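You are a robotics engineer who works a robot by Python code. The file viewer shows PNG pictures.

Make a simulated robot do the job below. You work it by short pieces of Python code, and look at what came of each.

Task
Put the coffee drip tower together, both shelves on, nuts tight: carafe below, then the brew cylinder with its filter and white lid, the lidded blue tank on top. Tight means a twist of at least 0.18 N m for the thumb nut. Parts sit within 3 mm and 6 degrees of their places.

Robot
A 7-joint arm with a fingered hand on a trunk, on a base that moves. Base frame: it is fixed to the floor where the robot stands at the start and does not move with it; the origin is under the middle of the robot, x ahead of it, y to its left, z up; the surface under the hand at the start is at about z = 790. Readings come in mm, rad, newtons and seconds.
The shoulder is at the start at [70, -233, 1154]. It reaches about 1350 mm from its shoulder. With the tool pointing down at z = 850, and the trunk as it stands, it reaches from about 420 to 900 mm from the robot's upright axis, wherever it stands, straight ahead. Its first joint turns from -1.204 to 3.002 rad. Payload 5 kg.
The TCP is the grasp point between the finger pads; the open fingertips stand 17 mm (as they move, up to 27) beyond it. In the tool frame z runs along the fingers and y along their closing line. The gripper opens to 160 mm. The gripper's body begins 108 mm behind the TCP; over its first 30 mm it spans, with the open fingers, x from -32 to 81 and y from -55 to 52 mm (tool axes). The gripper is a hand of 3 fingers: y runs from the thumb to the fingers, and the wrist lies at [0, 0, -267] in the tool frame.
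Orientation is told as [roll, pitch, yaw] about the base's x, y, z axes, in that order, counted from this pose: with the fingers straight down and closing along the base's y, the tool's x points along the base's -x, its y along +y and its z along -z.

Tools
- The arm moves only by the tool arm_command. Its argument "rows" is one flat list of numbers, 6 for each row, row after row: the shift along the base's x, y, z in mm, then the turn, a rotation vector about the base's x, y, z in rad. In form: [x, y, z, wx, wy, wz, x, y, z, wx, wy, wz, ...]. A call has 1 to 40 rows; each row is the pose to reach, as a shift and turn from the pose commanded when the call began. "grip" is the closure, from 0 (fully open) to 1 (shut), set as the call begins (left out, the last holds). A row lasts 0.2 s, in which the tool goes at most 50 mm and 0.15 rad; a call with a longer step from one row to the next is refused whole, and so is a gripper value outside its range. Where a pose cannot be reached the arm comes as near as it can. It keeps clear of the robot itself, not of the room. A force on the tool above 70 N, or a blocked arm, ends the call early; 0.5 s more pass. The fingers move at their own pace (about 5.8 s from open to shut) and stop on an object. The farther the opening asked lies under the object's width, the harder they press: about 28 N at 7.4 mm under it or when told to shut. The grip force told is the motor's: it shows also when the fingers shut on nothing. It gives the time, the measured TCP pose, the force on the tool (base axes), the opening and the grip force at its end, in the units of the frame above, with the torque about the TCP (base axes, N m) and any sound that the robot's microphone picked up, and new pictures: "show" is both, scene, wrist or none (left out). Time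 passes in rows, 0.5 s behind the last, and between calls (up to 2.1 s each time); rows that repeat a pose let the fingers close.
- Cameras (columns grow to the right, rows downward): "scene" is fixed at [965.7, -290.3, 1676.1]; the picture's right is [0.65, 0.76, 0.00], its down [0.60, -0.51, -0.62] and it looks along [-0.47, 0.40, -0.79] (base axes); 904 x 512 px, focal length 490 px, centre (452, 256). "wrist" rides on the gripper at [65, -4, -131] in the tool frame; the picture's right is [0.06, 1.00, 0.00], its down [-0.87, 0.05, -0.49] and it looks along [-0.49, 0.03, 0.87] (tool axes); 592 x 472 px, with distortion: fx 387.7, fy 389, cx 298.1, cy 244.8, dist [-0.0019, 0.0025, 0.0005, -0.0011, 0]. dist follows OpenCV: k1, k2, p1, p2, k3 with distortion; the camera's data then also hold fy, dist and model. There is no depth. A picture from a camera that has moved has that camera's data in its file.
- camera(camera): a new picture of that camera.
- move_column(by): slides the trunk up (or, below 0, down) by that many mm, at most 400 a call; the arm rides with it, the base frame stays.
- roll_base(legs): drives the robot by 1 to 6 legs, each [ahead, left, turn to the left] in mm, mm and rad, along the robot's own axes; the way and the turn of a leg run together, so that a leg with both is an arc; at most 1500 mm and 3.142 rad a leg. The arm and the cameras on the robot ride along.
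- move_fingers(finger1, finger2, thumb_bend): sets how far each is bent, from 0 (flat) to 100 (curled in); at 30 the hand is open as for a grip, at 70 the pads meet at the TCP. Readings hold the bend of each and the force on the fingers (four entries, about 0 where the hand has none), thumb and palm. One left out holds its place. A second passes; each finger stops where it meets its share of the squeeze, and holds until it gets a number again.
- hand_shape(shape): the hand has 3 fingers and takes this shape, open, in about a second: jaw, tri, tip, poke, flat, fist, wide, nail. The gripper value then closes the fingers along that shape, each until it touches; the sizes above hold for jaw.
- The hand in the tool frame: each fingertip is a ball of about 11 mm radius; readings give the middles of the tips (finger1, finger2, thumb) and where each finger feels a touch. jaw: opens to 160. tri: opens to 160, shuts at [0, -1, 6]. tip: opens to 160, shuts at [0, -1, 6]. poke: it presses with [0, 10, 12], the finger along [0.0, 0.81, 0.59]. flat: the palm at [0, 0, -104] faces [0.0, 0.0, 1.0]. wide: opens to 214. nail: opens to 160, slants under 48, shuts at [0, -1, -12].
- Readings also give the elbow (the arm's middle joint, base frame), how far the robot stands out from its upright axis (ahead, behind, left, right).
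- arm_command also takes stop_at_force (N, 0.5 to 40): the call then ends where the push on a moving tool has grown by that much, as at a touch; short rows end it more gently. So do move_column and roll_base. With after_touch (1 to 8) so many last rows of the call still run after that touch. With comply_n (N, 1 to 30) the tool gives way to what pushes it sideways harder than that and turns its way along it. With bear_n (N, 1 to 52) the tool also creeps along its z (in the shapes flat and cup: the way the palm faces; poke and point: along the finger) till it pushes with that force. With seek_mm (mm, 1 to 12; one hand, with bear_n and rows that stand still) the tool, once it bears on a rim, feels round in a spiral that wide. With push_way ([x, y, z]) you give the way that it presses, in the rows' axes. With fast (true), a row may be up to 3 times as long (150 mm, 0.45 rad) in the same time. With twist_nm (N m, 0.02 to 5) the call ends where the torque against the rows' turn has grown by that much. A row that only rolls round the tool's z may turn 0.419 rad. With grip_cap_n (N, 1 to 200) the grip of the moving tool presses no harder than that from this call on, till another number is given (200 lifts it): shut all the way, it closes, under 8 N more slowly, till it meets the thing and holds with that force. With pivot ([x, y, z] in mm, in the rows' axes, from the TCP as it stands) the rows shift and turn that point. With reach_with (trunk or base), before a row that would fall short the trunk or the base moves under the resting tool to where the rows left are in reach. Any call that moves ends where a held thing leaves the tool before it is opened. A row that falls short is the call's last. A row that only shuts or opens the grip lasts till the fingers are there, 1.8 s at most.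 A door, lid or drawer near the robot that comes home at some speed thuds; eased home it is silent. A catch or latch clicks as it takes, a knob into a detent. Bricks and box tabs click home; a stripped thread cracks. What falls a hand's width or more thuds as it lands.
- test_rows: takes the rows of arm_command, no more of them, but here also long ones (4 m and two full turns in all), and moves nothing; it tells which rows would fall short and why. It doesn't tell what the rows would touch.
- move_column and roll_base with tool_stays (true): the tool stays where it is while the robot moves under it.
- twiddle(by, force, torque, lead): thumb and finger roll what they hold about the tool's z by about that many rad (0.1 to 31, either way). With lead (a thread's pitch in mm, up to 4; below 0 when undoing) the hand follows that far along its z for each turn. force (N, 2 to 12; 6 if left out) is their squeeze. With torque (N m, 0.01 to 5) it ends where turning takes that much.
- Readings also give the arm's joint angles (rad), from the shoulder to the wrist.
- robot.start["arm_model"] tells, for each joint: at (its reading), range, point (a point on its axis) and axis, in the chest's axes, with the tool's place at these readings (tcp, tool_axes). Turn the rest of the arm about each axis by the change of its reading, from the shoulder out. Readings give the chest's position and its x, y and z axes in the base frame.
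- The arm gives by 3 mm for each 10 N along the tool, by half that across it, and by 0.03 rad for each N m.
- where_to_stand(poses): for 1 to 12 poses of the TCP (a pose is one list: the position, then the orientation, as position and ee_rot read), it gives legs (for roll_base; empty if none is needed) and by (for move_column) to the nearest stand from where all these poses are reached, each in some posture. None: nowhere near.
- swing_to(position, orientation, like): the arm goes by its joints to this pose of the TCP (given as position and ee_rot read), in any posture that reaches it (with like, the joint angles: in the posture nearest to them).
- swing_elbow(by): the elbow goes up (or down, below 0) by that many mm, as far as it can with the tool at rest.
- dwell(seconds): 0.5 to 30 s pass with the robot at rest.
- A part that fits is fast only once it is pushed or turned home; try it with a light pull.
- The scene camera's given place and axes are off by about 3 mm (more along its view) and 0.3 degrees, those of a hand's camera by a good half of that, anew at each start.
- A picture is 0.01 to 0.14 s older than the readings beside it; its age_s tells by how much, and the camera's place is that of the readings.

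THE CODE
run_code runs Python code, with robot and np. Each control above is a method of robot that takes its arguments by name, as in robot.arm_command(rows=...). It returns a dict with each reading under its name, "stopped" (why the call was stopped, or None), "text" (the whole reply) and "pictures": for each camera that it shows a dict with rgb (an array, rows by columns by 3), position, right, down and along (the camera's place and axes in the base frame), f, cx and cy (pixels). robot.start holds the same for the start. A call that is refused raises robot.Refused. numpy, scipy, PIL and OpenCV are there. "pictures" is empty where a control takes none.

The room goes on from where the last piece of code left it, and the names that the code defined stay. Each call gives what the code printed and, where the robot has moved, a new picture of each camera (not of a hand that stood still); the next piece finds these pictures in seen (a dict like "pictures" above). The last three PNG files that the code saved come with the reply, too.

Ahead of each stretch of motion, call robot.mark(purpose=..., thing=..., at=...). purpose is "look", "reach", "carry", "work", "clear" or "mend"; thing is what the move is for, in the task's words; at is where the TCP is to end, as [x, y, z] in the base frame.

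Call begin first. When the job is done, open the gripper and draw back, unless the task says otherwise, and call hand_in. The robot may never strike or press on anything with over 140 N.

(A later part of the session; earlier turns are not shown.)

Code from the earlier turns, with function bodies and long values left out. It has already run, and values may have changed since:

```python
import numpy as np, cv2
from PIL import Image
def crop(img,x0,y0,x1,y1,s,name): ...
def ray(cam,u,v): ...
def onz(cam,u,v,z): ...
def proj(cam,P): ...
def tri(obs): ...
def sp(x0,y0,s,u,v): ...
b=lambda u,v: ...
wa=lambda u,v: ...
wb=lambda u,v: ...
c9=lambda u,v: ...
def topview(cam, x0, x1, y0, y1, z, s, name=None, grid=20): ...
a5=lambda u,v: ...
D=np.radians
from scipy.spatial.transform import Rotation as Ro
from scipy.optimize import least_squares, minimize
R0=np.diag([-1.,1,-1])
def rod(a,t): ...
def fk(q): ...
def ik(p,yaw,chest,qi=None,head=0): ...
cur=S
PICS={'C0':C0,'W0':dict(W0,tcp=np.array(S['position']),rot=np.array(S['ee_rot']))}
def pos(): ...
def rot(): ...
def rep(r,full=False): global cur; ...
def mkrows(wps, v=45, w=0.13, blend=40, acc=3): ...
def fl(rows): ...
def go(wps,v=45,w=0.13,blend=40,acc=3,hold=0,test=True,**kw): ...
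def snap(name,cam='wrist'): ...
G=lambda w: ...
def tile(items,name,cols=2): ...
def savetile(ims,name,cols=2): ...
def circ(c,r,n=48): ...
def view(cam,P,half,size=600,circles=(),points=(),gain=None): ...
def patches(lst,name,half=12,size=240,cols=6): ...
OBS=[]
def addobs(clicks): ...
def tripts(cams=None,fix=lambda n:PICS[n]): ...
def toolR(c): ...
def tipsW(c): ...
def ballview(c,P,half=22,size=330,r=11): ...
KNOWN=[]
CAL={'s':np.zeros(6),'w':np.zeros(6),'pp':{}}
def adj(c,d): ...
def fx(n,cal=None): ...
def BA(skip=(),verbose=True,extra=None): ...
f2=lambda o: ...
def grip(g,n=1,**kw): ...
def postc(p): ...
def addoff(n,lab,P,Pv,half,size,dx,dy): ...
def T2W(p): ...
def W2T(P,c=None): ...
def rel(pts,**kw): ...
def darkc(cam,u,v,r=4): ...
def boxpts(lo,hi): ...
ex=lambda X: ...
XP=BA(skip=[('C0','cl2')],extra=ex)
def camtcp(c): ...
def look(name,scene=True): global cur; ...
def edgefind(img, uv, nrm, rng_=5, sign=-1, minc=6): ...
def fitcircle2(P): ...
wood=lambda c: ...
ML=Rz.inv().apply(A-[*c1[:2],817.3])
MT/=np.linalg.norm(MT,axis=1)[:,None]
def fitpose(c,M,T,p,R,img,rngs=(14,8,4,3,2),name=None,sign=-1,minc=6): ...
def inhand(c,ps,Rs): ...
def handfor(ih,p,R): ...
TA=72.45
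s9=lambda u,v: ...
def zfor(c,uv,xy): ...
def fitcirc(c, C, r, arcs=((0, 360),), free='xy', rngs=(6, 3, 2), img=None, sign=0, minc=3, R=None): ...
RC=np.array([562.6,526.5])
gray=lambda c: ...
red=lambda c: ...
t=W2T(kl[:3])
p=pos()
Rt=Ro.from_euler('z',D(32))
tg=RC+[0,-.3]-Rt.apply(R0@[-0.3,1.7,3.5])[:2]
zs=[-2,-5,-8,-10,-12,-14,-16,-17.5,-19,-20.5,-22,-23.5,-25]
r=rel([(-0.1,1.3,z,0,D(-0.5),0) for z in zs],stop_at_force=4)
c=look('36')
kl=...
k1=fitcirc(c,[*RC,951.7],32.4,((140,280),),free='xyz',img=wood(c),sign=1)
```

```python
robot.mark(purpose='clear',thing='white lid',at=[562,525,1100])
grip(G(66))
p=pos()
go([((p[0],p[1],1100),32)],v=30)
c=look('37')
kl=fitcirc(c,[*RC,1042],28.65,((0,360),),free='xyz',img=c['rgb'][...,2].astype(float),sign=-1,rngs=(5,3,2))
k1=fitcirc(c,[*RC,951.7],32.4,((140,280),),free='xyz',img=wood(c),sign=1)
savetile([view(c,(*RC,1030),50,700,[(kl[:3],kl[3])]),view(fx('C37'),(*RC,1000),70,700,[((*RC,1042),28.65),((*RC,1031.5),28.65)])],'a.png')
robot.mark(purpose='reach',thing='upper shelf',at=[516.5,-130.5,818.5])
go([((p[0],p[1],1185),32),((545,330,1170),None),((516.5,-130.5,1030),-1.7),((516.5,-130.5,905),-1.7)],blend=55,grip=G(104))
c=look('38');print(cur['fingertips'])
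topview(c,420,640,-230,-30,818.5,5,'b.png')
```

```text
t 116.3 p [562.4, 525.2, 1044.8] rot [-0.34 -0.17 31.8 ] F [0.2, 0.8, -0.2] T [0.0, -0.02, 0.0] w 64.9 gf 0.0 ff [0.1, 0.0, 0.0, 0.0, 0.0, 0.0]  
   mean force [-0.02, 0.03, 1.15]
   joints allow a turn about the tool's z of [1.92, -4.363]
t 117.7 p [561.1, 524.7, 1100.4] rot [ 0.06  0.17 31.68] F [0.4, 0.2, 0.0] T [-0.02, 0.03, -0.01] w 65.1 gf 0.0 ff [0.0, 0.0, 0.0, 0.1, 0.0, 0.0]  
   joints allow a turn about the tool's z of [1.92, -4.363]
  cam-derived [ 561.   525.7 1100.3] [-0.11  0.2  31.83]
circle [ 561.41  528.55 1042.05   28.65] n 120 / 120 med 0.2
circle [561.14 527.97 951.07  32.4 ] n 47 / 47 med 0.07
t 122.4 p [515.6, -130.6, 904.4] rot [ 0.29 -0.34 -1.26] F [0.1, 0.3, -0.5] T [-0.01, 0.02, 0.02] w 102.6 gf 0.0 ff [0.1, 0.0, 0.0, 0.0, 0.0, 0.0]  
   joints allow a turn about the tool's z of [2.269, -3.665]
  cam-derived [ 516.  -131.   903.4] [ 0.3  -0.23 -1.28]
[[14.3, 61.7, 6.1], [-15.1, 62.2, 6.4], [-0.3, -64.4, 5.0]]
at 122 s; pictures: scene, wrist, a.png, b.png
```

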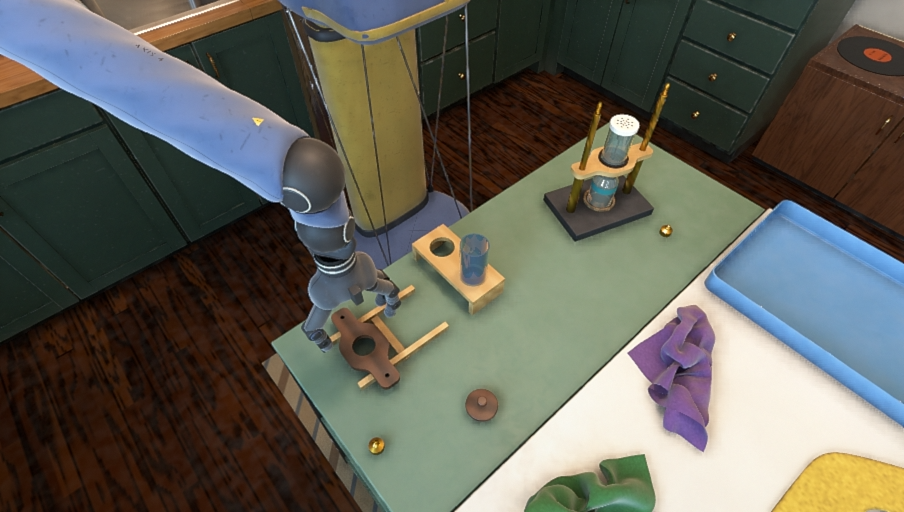

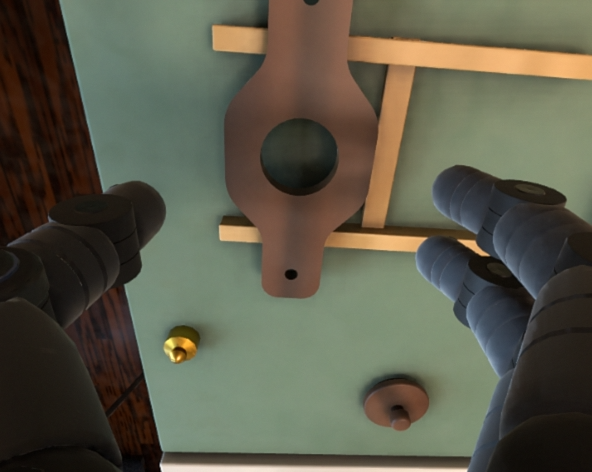

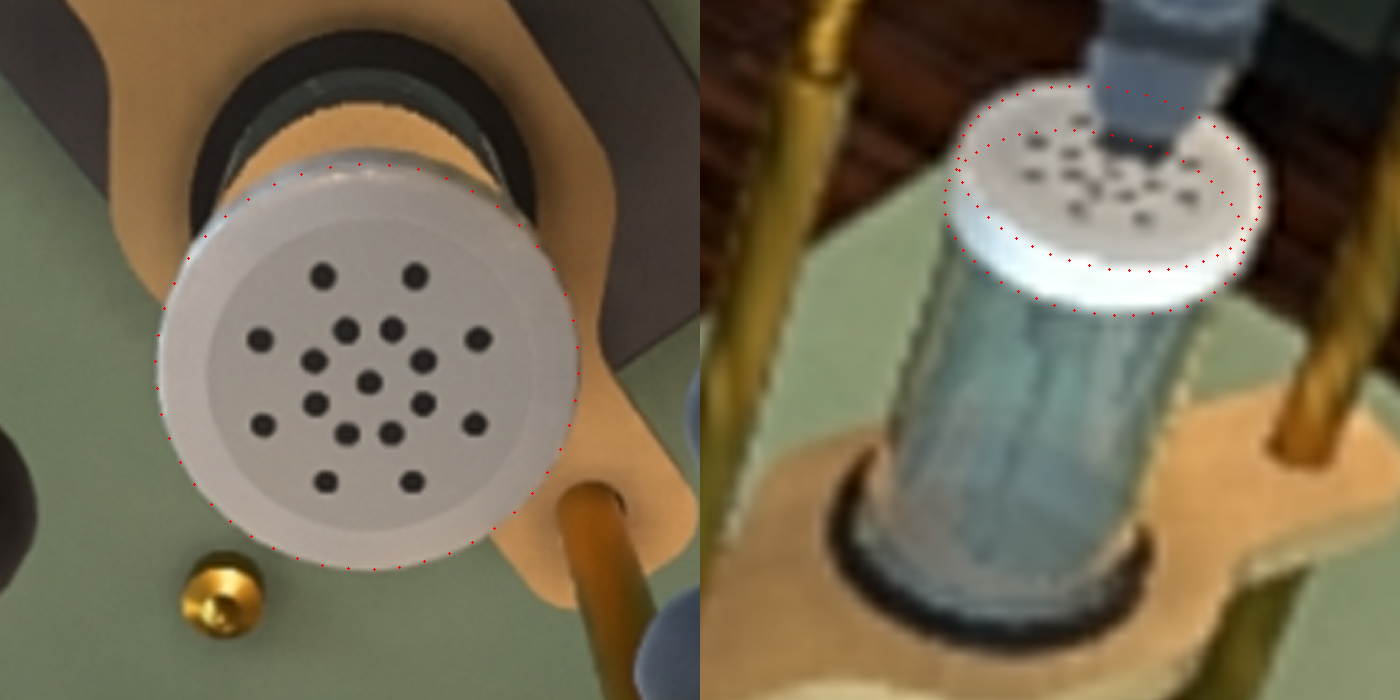

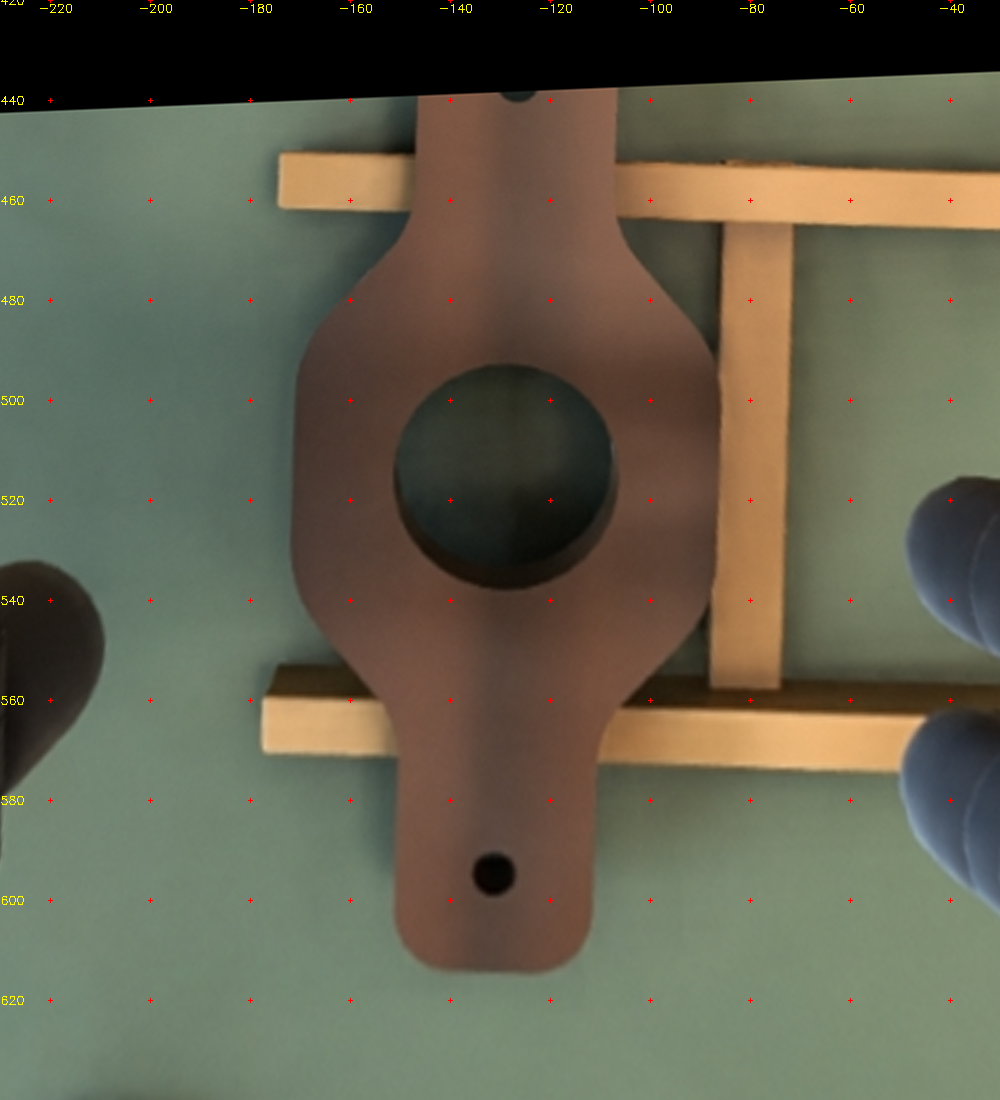

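```python
go([((515.7,-130,860),-1.8),((515.7,-130,817),-1.8)],v=25,grip=G(98))
c=look('39')
rg_=lambda c:2.0*(c['rgb'][...,0].astype(float)-c['rgb'][...,1])
topview(c,440,640,-210,-50,817.5,5,'b.png')
outer=(np.hypot(ML[:,0],ML[:,1])>31)&(np.hypot(ML[:,0]-80,ML[:,1])>10)
Mo,To=ML[outer],MT[outer]
Mo=np.r_[Mo,Mo*[1,-1,1]];To=np.r_[To,-To*[1,-1,1]]
pd_,Rd=fitpose(c,Mo,To,[515.7,-129,817.5],Ro.from_euler('z',D(-1.8)),c['rgb'].astype(float),(6,4,3,2),name='a.png',minc=4)
for s_,r_ in ((0,22.6),(80,4.4)):
    k=fitcirc(c,pd_+Rd.apply([s_,0,0]),r_,free='xyr',img=red(c),sign=1,rngs=(3,2));print(Rd.inv().apply(k[:3]-pd_))
print(W2T(pd_))
```

```text
t 124.2 p [517.9, -129.8, 817.0] rot [ 0.06 -0.17 -1.78] F [0.4, 0.1, -0.1] T [-0.01, 0.02, -0.01] w 97.1 gf 0.0 ff [0.0, 0.0, 0.0, 0.0, 0.1, 0.0]  
   joints allow a turn about the tool's z of [2.443, -3.665]
  cam-derived [ 516.4 -129.1  816.7] [-0.06 -0.08 -1.82]
fit [ 515.32 -128.47  817.13] [ 0.02  0.06 -1.77] n 283 med 0.13
circle [ 515.24 -128.49  817.13   22.74] n 120 / 120 med 0.08
[-0.084 -0.018 -0.   ]
circle [ 595.35 -130.98  817.04    4.38] n 120 / 120 med 0.05
[80.074 -0.039  0.   ]
[ 1.106  0.566 -0.431]
at 124 s; pictures: scene, wrist, b.png, a.png
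```

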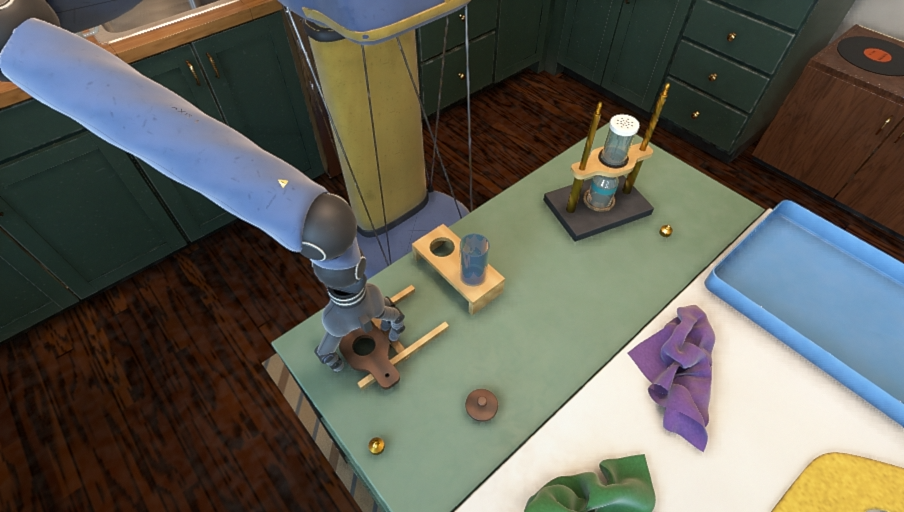

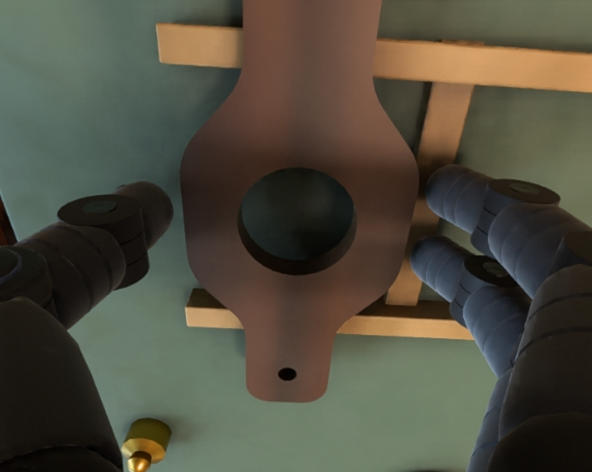

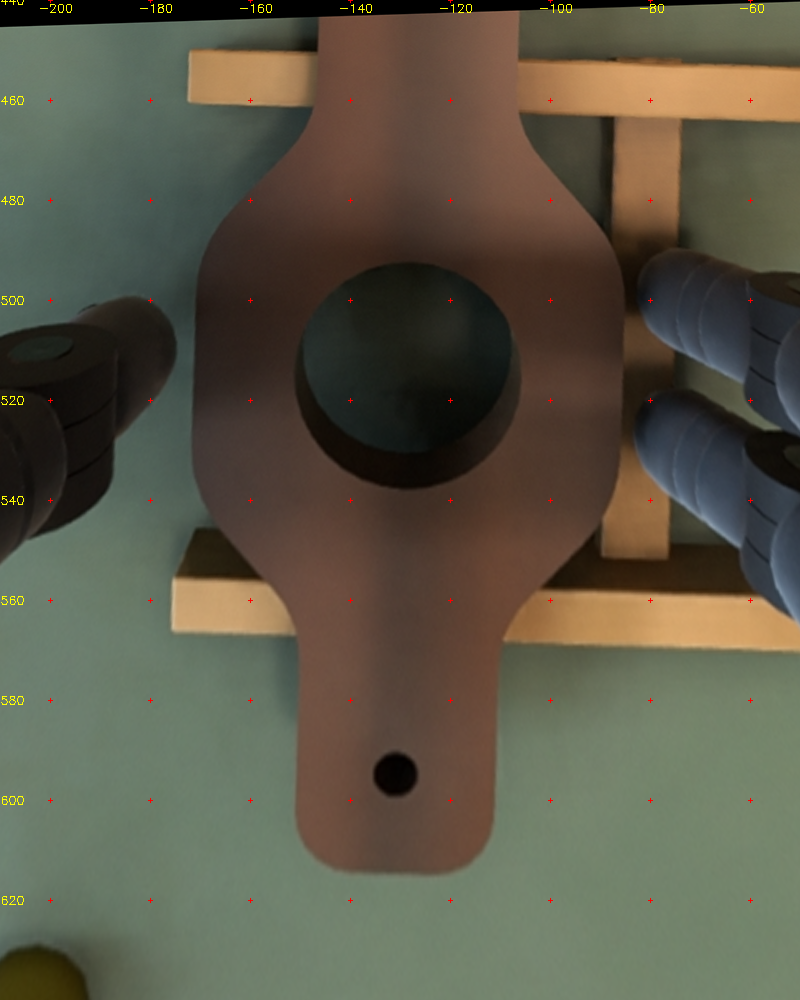

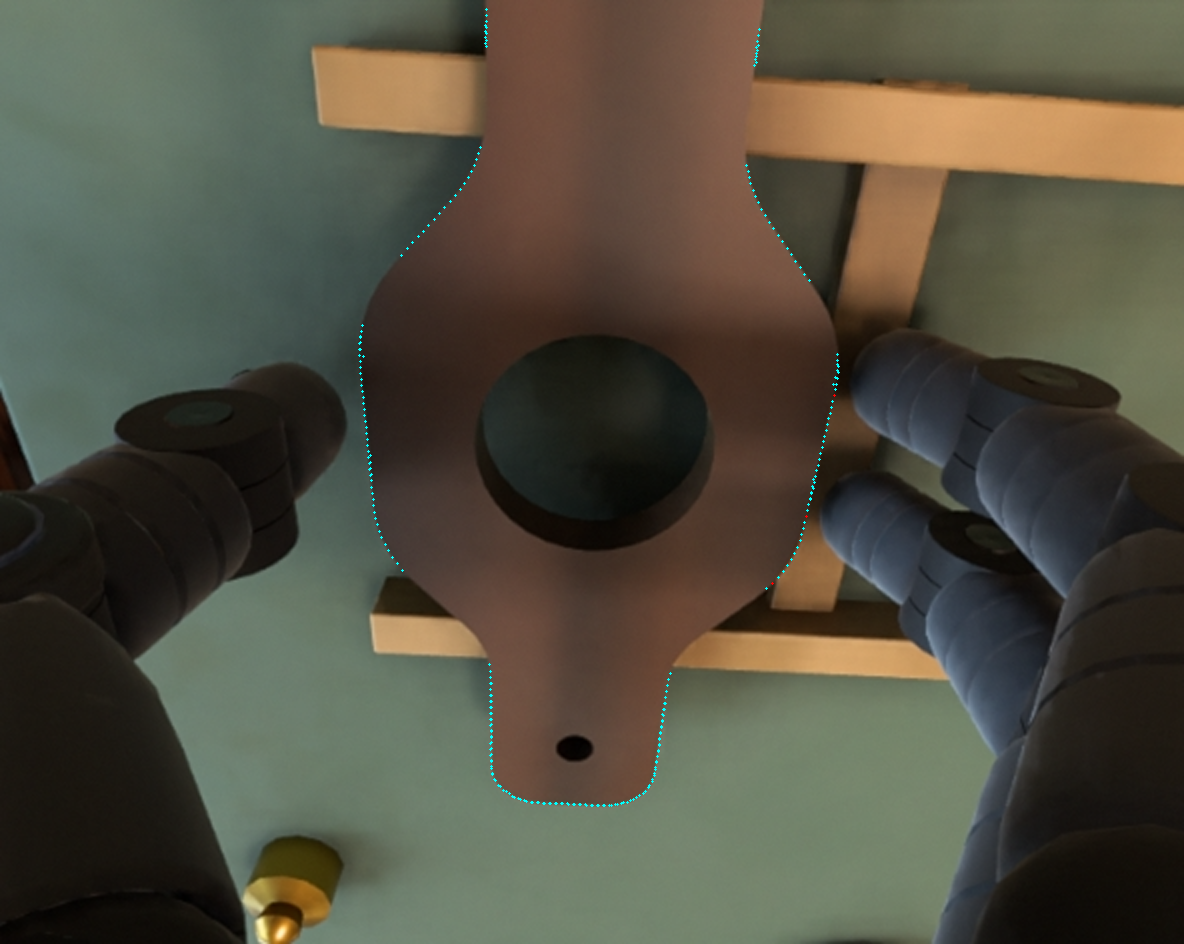

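```python
r=rel([(-1.2,0,0)]*5,grip=1.0,grip_cap_n=20);print(r['fingertips'])
assert 72<r['grip_width']<88
def circM(cx,r_,n):
    t=np.linspace(0,2*np.pi,n,endpoint=False);return np.c_[cx+r_*np.cos(t),r_*np.sin(t),0*t],np.c_[-np.sin(t),np.cos(t),0*t]
a1,b1=circM(0,22.74,70);a2,b2=circM(80,4.38,24);MD=np.r_[Mo,a1,a2];TD=np.r_[To,b1,b2]
c=look('40')
pd_,Rd=fitpose(c,MD,TD,pd_,Rd,c['rgb'].astype(float),(8,5,3,2),minc=4)
ih=inhand(c,pd_,Rd);print(ih[0],ih[1].as_euler('xyz',degrees=True))
pt,Rt=handfor(ih,[562.8,526.7,1134],Ro.from_euler('z',D(TA)));print(pt,Rt.as_euler('xyz',degrees=True))
assert abs(ih[1].as_euler('xyz',degrees=True)).max()<3
robot.mark(purpose='carry',thing='upper shelf',at=[563,526,1101])
p=pos()
go([((p[0],p[1],845),-1.8),((p[0]+5,p[1]+30,1010),2),((550,300,1175),None),((pt[0],pt[1],1175),Rt),(pt,Rt)],blend=60,v=42)
c=look('41')
Rh=rot();pd_,Rd=fitpose(c,MD,TD,pos()+Rh.apply(ih[0]),Rh*ih[1],c['rgb'].astype(float),(4,3,2),minc=4,name='a.png')
ih=inhand(c,pd_,Rd);print(ih[0],ih[1].as_euler('xyz',degrees=True))
crop(PICS['C41']['rgb'],560,30,720,150,7,'b.png')
```

```text
t 125.6 p [517.6, -129.8, 816.9] rot [ 0.06 -0.17 -1.78] F [-0.2, -0.4, -0.6] T [-0.02, 0.01, -0.01] w 77.4 gf 20.0 ff [7.4, 7.3, 0.0, 0.0, 14.6, 0.0]  
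   mean force [-0.04, 0.02, -0.07]
   touch [[14.4, 40.8, 5.4], [-13.2, 39.7, 7.0], [0.6, -42.9, 5.6]]
   joints allow a turn about the tool's z of [2.443, -3.665]
[[14.7, 48.3, 6.8], [-14.6, 47.5, 6.4], [-0.2, -52.8, 4.8]]
  cam-derived [ 516.1 -129.1  816.6] [-0.06 -0.08 -1.81]
fit [ 515.2  -128.5   817.17] [-0.13  0.   -1.86] n 346 med 0.12
[-0.935  0.546  0.564] [-0.068  0.086 -0.047]
[ 563.602  527.429 1133.437] [ 0.068 -0.086 72.497]
t 131.4 p [565.3, 526.6, 1134.2] rot [ 0.    0.06 72.25] F [-0.3, 1.1, -0.9] T [-0.02, -0.01, 0.01] w 77.0 gf 20.0 ff [9.1, 9.4, 0.0, 0.1, 18.6, 0.0]  
   touch [[13.4, 40.9, 6.6], [-13.6, 39.9, 5.2], [0.8, -43.1, 4.4]]
   joints allow a turn about the tool's z of [2.618, -3.665]
  cam-derived [ 565.   526.  1134.4] [ 0.05  0.05 72.14]
fit [ 564.14  525.29 1134.89] [-0.06 -0.03 72.05] n 342 med 0.13
[-0.949  0.593  0.529] [-0.108 -0.082 -0.095]
at 131 s; pictures: scene, wrist, a.png, b.png
```

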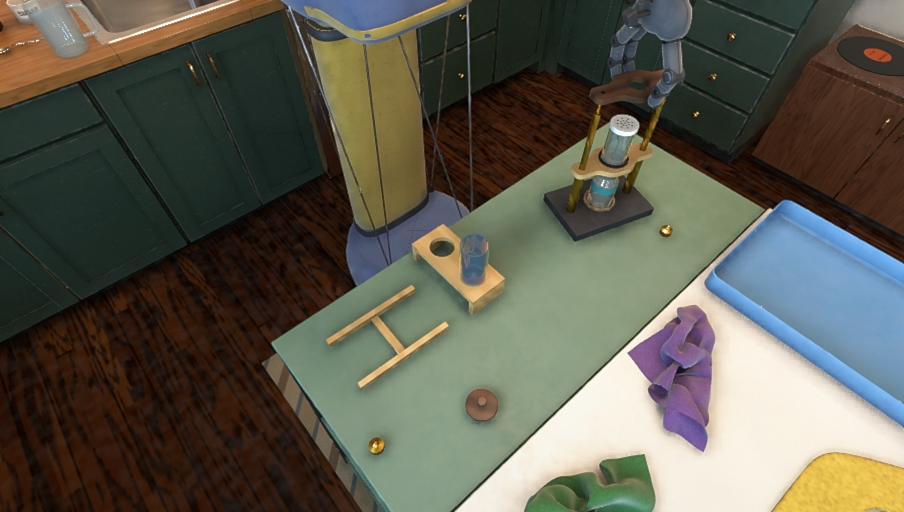

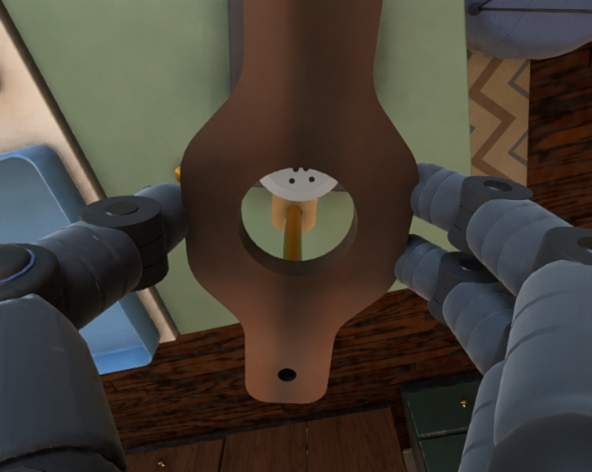

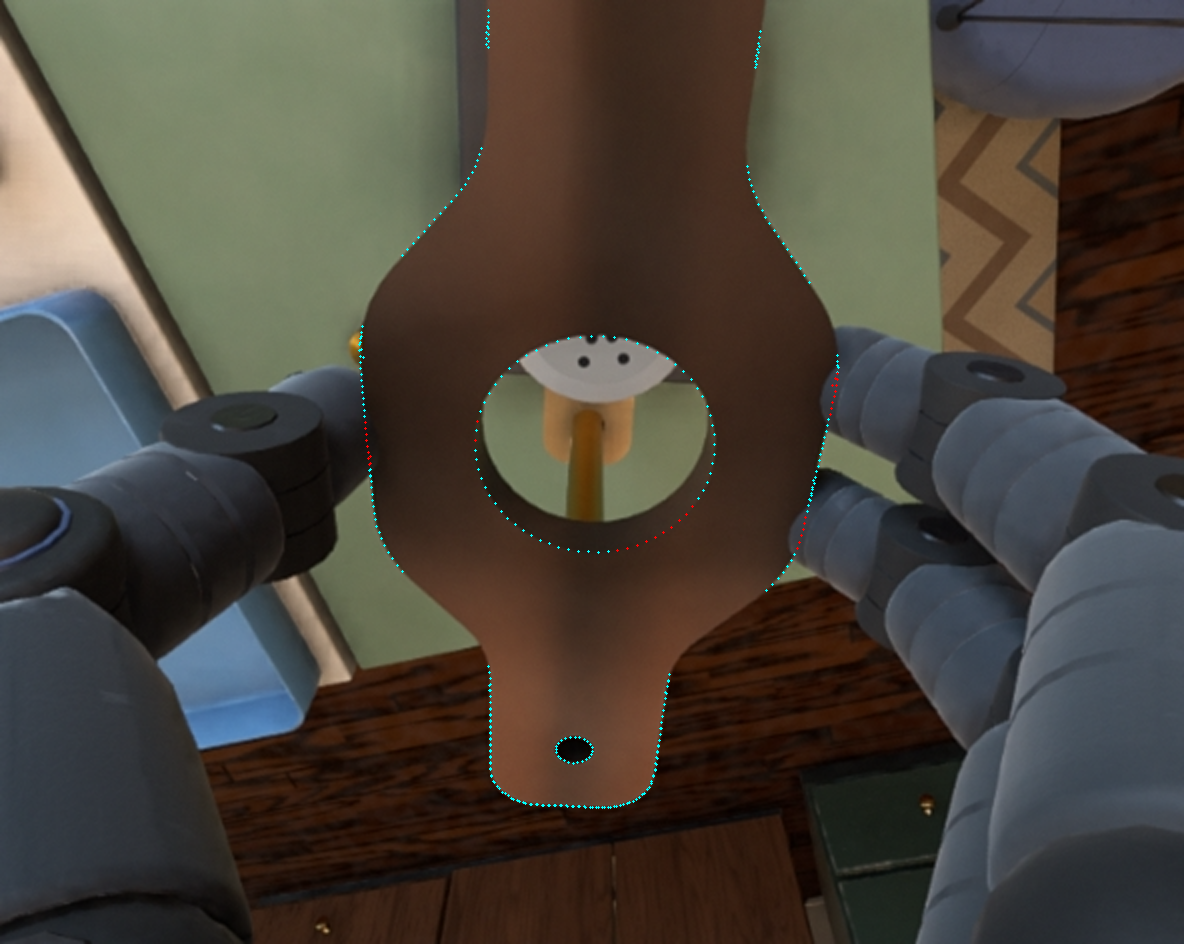

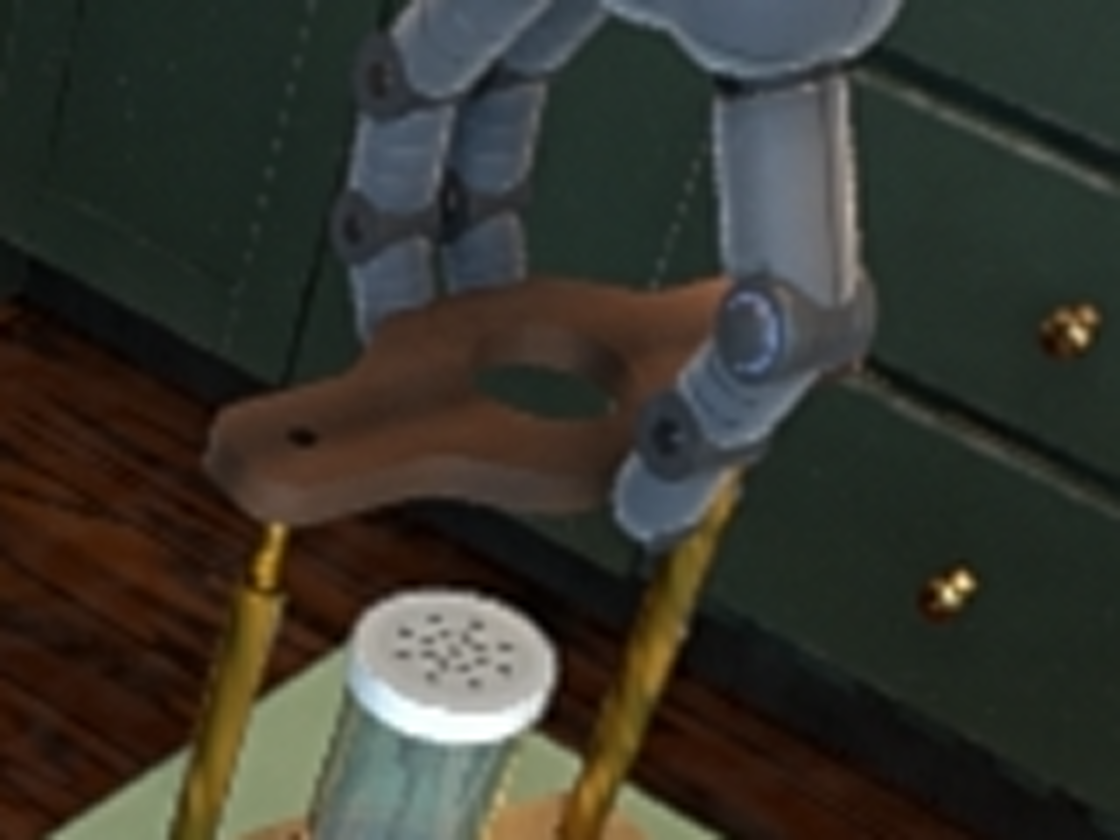

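```python
P1=np.array([538.7,450.5]);P2=P1+160*np.array([np.cos(D(TA)),np.sin(D(TA))]);print(P2)
ims=[]
for n in ('W23','W31','W35','W37'):
    for p in (P1,P2): ims.append(view(fx(n),(*p,1105),15,400,[((*p,1112.8),3),((*p,1089),6.2)]))
savetile(ims,'a.png',4)
h1=pd_+Rd.apply([-80,0,0])
savetile([view(c,(*(RC+[6,19]),1042),30,700,[((*RC,1042),28.65),((*P2,946.3),7),((*P2,1000),7)]),view(fx('C41'),h1,16,700,[(h1,4.4),((*P1,1089),7)],gain=1),view(fx('C41'),(*RC,1042),35,700,[((*RC,1042),28.65)],points=[(*RC,1042)]),view(fx('C41'),(*P1,1100),16,700,[((*P1,1089),7),((*P1,1100),4)],gain=1)],'b.png')
Image.fromarray(PICS['W37']['rgb']).save('c.png')
```

```text
[586.946 603.053]
at 131 s; pictures: a.png, b.png, c.png
```

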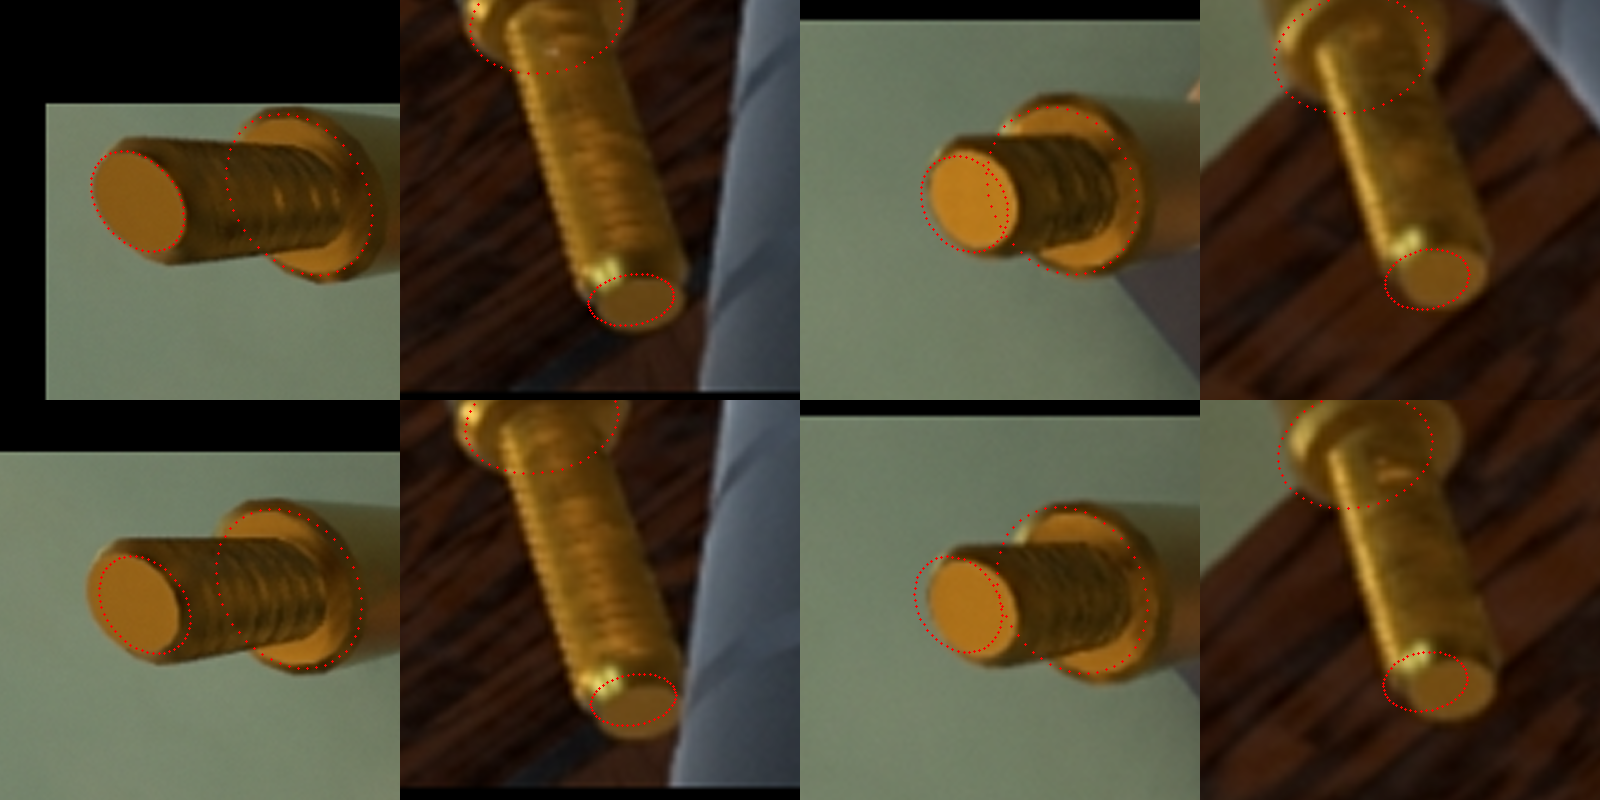

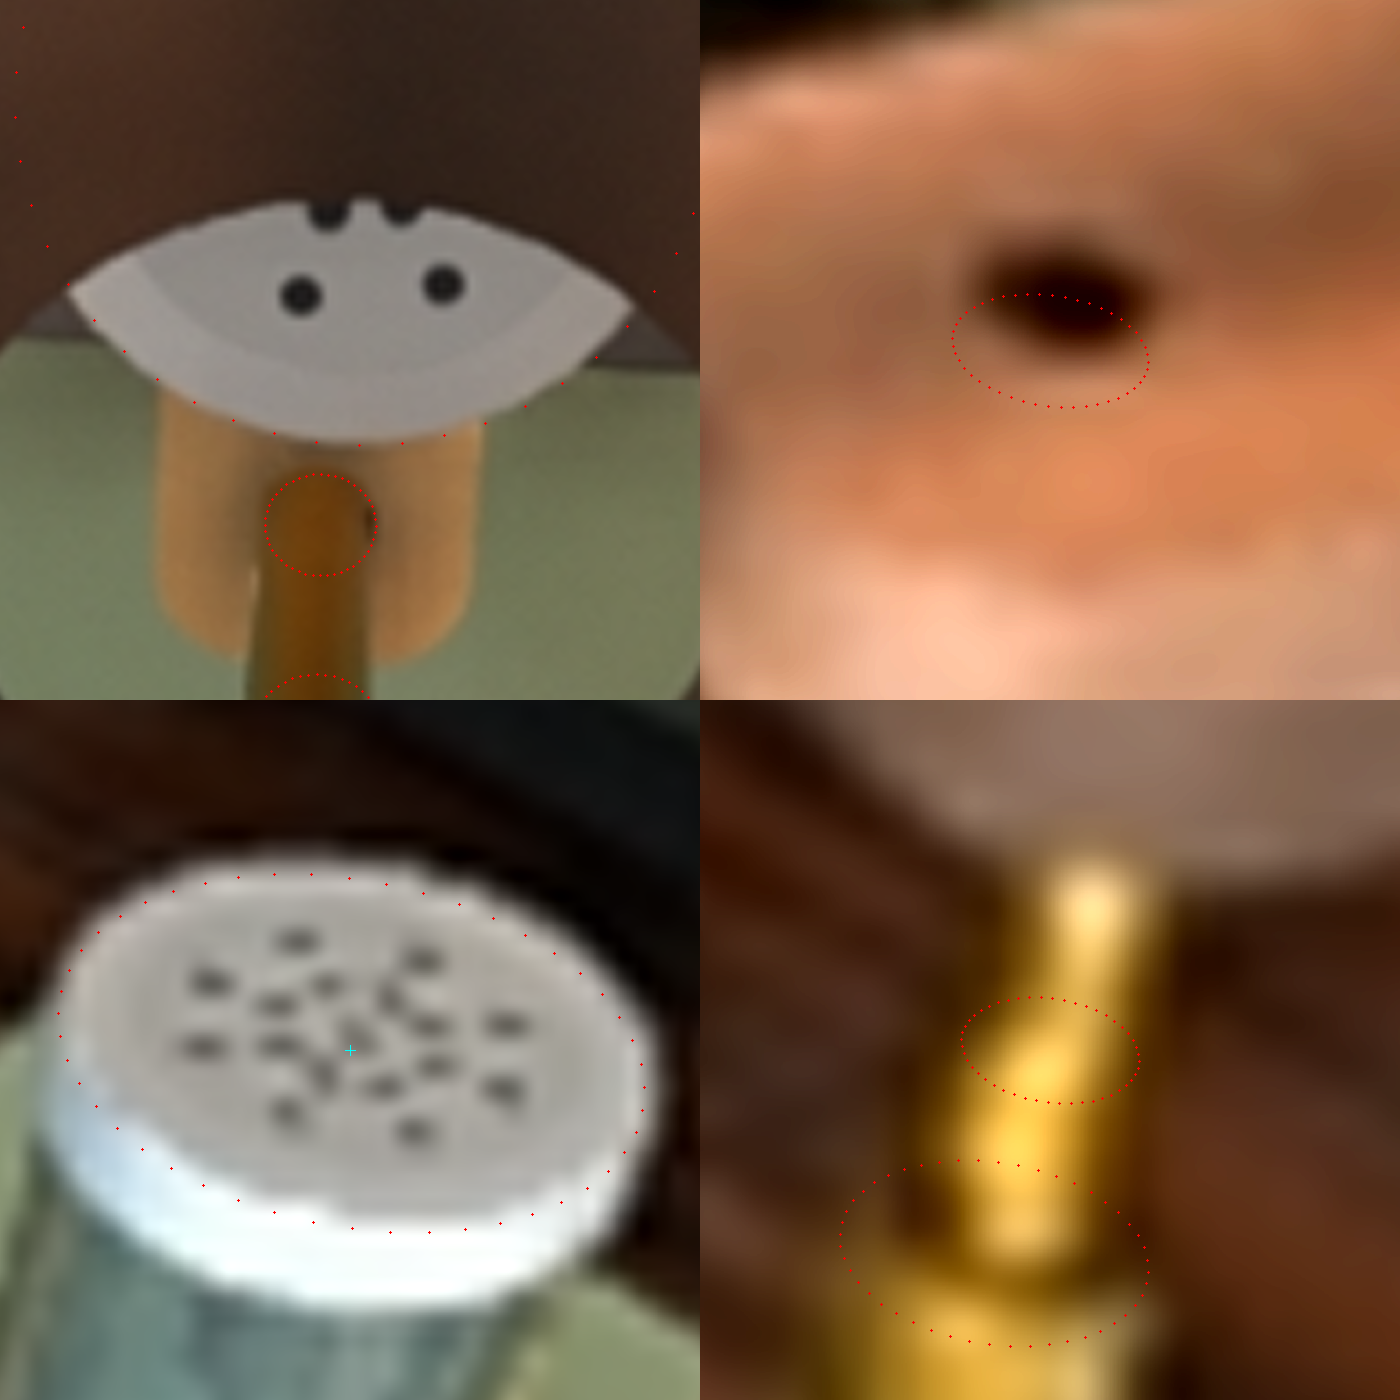

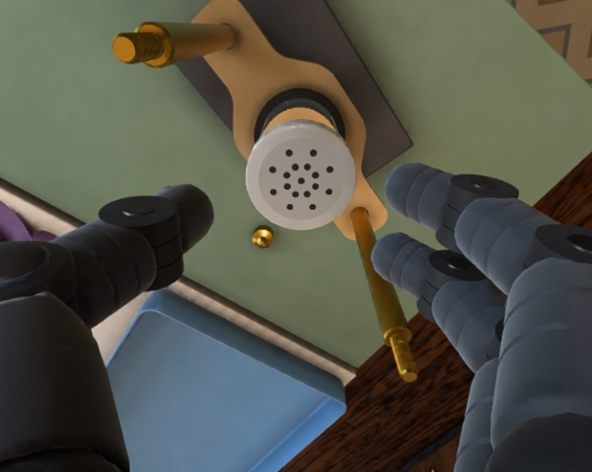

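```python
for n,o1,o2 in (('W23',(0,0),(6,3)),('W31',(10,-4),(14,2)),('W35',(-10,-3),(5,11)),('W37',(16,3),(23,7))):
    addoff(n,'p1top',(*P1,1112.8),(*P1,1105),15,400,*o1);addoff(n,'p2top',(*P2,1112.8),(*P2,1105),15,400,*o2)
for lab,a in (('la',54.5),('lb',99.5)):
    P=np.array([562.5+15*np.cos(D(a)),526.9+15*np.sin(D(a)),1042.5])
    for n in ('W37','W41','C41'):
        uv=proj(fx(n),P)
        for _ in range(3): uv=darkc(PICS[n],*uv,r=5 if n!='C41' else 2)
        print(n,lab,np.round(uv,2),proj(fx(n),P));OBS.append((n,lab,*uv))
lst=[]
for n in ('W23','W31','W35','W37'):
    lst.append((n,'bFar',*np.round(proj(fx(n),XP['bFar']))))
tcn=tri([(fx('W37'),356,368),(fx('W41'),180,334),(fx('C6'),765,208)]);print(tcn)
for n in ('W23','W31','W35','W37','W41','W9','C6'):
    lst.append((n,'tcorner',*np.round(proj(fx(n),tcn[0]))))
lst.append(('W14','p2top',*np.round(proj(fx('W14'),(*P2,1112.8)))))
for k in ('lidc','bRight'): lst.append(('W14',k,*np.round(proj(fx('W14'),XP[k]))))
lst.append(('C6','p2top',*np.round(proj(fx('C6'),(*P2,1112.8)))))
patches(lst,'a.png',cols=5)
g=c['rgb'][...,0].astype(float)-c['rgb'][...,2]*1.5
axp=[]
for v in (238,244,250,256):
    u=293-(v-230)*.03
    El,_=edgefind(g,np.array([[u-8,v]]),np.array([[1.,0]]),4,1);Er,_=edgefind(g,np.array([[u+8,v]]),np.array([[1.,0]]),4,-1);axp.append((El[0]+Er[0])/2);print(El,Er)
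uvh=darkc(PICS['C41'],*(proj(fx('C41'),h1)+[.4,-1.1]),r=3);print(uvh)
```

```text
W37 la [312.18 206.52] [305.694 205.5  ]
W41 la [291.45 180.49] [291.568 179.73 ]
C41 la [631.68 122.  ] [631.354 122.473]
W37 lb [328.57 191.36] [322.213 192.063]
W41 lb [311.26 178.92] [310.459 179.325]
C41 lb [627.49 119.09] [627.703 119.425]
(array([836.9, 834.1, 793.4]), [1.6, 1.8, 2.2])
[[283.858 238.   ]] [[300.497 238.   ]]
[[283.543 244.   ]] [[300.737 244.   ]]
[[283.156 250.   ]] [[300.804 250.   ]]
[[282.846 256.   ]] [[300.924 256.   ]]
(np.float64(602.7728695652174), np.float64(92.01356521739132))
at 131 s; pictures: a.png
```

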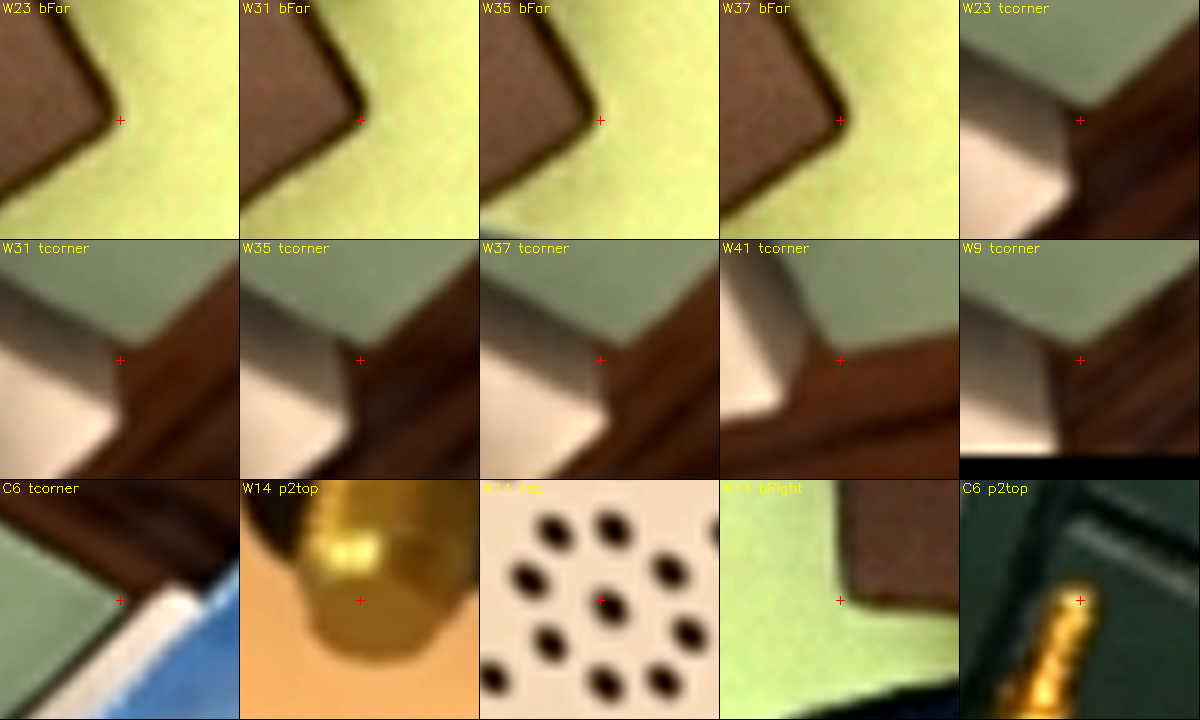

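```python
addobs([(119,121),(369,114),(600,120),(852,124),(1094,110),(140,348),(376,351),(625,348),(835,355),(1079,349),(126,598),(376,614),(610,608),(843,608),(1077,597)])
hid=adj(c,np.zeros(6));Ac=np.stack([c['right'],c['down'],c['along']],1)
hc=[np.linalg.solve(Ac,pd_+Rd.apply([s_,0,0])-c['position']) for s_ in (-80,80)]
def BA2(extra,skip=(('C0','cl2'),),sp_=(.9,.9,.9,1.5,1.5,1.5)):
    obs=[o for o in OBS if o[1] not in skip and (o[0],o[1]) not in skip]
    labs=[l for l in dict.fromkeys(o[1] for o in obs) if sum(o[1]==l for o in obs)>1];obs=[o for o in obs if o[1] in labs]
    ws=[n for n in dict.fromkeys(o[0] for o in obs) if 'dist' in PICS[n]]
    X0=np.array([tri([(fx(n),u,v) for n,l,u,v in obs if l==lab])[0] for lab in labs])
    by={n:([l for m,l,u,v in obs if m==n],np.array([(u,v) for m,l,u,v in obs if m==n])) for n in dict.fromkeys(o[0] for o in obs)}
    def un(x): return {'s':x[:6],'w':x[6:12],'pp':{n:x[12+6*i:18+6*i] for i,n in enumerate(ws)}},dict(zip(labs,x[12+6*len(ws):].reshape(-1,3)))
    def f(x):
        cal,X=un(x);cs={n:fx(n,cal) for n in set(by)|set(k[0] for k in KNOWN)}
        r=[((proj(cs[n],[X[l] for l in ls])-uv)/0.35).ravel() for n,(ls,uv) in by.items()]+[(proj(cs[n],P)-uv)/0.7 for n,P,uv in KNOWN]
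        r+=[cal['s']/[3,3,6,5,5,5],cal['w']/[1,1,1.7,3,3,3]]+[d/sp_ for d in cal['pp'].values()]+[extra(X,cs)]
        return np.concatenate(r)
    r=least_squares(f,np.r_[CAL['s'],CAL['w'],np.zeros(6*len(ws)),X0.ravel()],loss='soft_l1',f_scale=2,max_nfev=30);cal,X=un(r.x);k=0
    print('cost',r.cost,cal['s'],cal['w'])
    for n,(ls,uv) in by.items():
        e=np.hypot(*r.fun[k:k+2*len(ls)].reshape(-1,2).T)*.35;k+=2*len(ls);print(n,np.round(cal['pp'].get(n,0),1),{l:round(float(x),1) for l,x in zip(ls,e) if x>.5})
    print('extra',r.fun[-12:]);return cal,X
def c2w(c,h): return c['position']+np.stack([c['right'],c['down'],c['along']],1)@h
def ex2(X,cs):
    o=list(ex(X))+list((X['p2top']-X['p2s1'])[:2]/.3)+[(X['p2top'][2]-X['p1top'][2])/.2,(X['la'][2]-X['lb'][2])/.1,(np.linalg.norm(X['p2top']-X['p1top'])-160)/.1]
    for u,v in (axp[0],axp[-1]):
        p,d=ray(cs['W41'],u,v);q=(X['p2top']*.3+X['p2s1']*.7-p)[:2];o.append((q[0]*d[1]-q[1]*d[0])/np.hypot(*d[:2])/.3)
    o+=list((proj(cs['C41'],c2w(cs['W41'],hc[0]))-uvh)/.3)
    return np.array(o)
cal,X=BA2(ex2)
H=[c2w(fx('W41',cal),h) for h in hc];print(H,X['p1top'],X['p2top'],X['la'],X['lb'])
dxy=(X['p1top']+X['p2top']-H[0]-H[1])/2;a_=lambda d:np.degrees(np.arctan2(d[1],d[0]));dyaw=a_(X['p2top']-X['p1top'])-a_(H[1]-H[0]);print(dxy,dyaw)
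```

```text
cost 40.1747388954731 [ 0.876 -1.023 -0.053 -5.269  0.836  2.062] [ 0.398  0.205 -3.785  0.275  1.354  0.329]
C0 0 {'bNear': 0.7}
W0 [ 0.   1.5  0.2  0.2  0.7 -1.6] {'bNear': 0.5, 'bFar': 0.6}
W1 [ 0.1  0.6  0.2 -0.8 -0.   0.2] {}
W2 [ 0.1 -0.6 -0.9  0.1  0.2 -0.4] {}
W3 [ 0.5 -0.1 -0.2  0.1 -0.1  0.6] {}
W6 [-0.1  0.4 -0.1 -0.3  0.1 -0.7] {}
W4 [ 0.6  0.2 -0.2 -0.2  0.5 -0.1] {}
C6 0 {'railB': 0.5}
W10 [ 0.  -0.7 -0.1  0.6 -0.3  1. ] {}
W9 [ 0.5 -0.5 -0.6  0.9  0.5  0. ] {}
W7 [ 0.4 -0.9  0.5  0.3 -0.5 -0.3] {}
W8 [-0.3 -0.3  0.1  0.2 -0.2  0.1] {}
W13 [ 0.2  1.  -0.  -1.1  0.3 -0.5] {}
W19 [-0.4  0.2  0.4 -0.  -0.3 -0.3] {}
W23 [-0.1 -0.1 -0.1 -0.3 -0.1  0.5] {}
W31 [-0.8 -0.1  0.1 -1.2 -0.2 -0.3] {}
W35 [ 0.3 -0.   0.5  1.  -0.7  0.7] {}
W37 [-1.3 -0.4  0.1 -0.8 -0.4  0.6] {}
W41 [ 0.9  1.1 -0.4  0.9  1.5  0.1] {}
C41 0 {}
W14 [-0.4 -0.5 -0.1  0.5 -0.4  0.3] {}
extra [-0.025 -0.053 -0.198 -0.113  0.358  0.47   0.014  0.133  0.03   0.303 -0.577  1.145]
[array([ 539.007,  450.101, 1136.083]), array([ 588.178,  602.358, 1135.986])] [ 538.931  450.279 1113.393] [ 587.046  602.886 1113.487] [ 570.842  541.052 1041.974] [ 558.882  542.989 1041.972]
[ -0.604   0.353 -22.594] 0.3984773411686007
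at 131 s; pictures: none, as the robot has not moved
```

```python
CAL.update(cal);XP=X;P1=X['p1top'][:2];P2=X['p2top'][:2];RC=(P1+P2)/2
zs=[-2.5,-5,-7,-8.5,-10,-11.5,-13,-15,-18,-22,-26,-29,-31.5,-33,-34.5,-36,-37.5,-39]
r=rel([(-0.6,0.35,z,0,0,D(0.4)) for z in zs],stop_at_force=6)
c=look('42')
Rh=rot();pd_,Rd=fitpose(c,MD,TD,pos()+Rh.apply(ih[0]),Rh*ih[1],c['rgb'].astype(float),(6,4,3,2),minc=4)
crop(PICS['C42']['rgb'],560,30,720,150,7,'b.png')
```

```text
t 135.5 p [562.0, 526.1, 1100.8] rot [-0.06  0.   72.59] F [1.1, -1.2, 1.1] T [-0.02, 0.03, 0.02] w 76.7 gf 19.9 ff [9.3, 9.3, 0.1, 0.1, 18.9, 0.0] STOP: stopped in row 18: the force on the tool changed by as much as was asked; the commanded pose now lies on the row's line, as far along as the tool got
   touch [[13.8, 40.7, 6.5], [-14.4, 40.0, 5.9], [0.8, -42.5, 5.4]]
   joints allow a turn about the tool's z of [2.618, -3.665]
   stopped in row 18 the force on the tool changed by as much as was asked; the commanded pose now lies on the row's line, as far along as the tool got
  cam-derived [ 563.4  526.5 1100. ] [ 0.06  0.15 72.7 ]
fit [ 562.86  525.77 1100.95] [-0.12 -0.01 72.61] n 337 med 0.17
at 135 s; pictures: scene, wrist, b.png
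```

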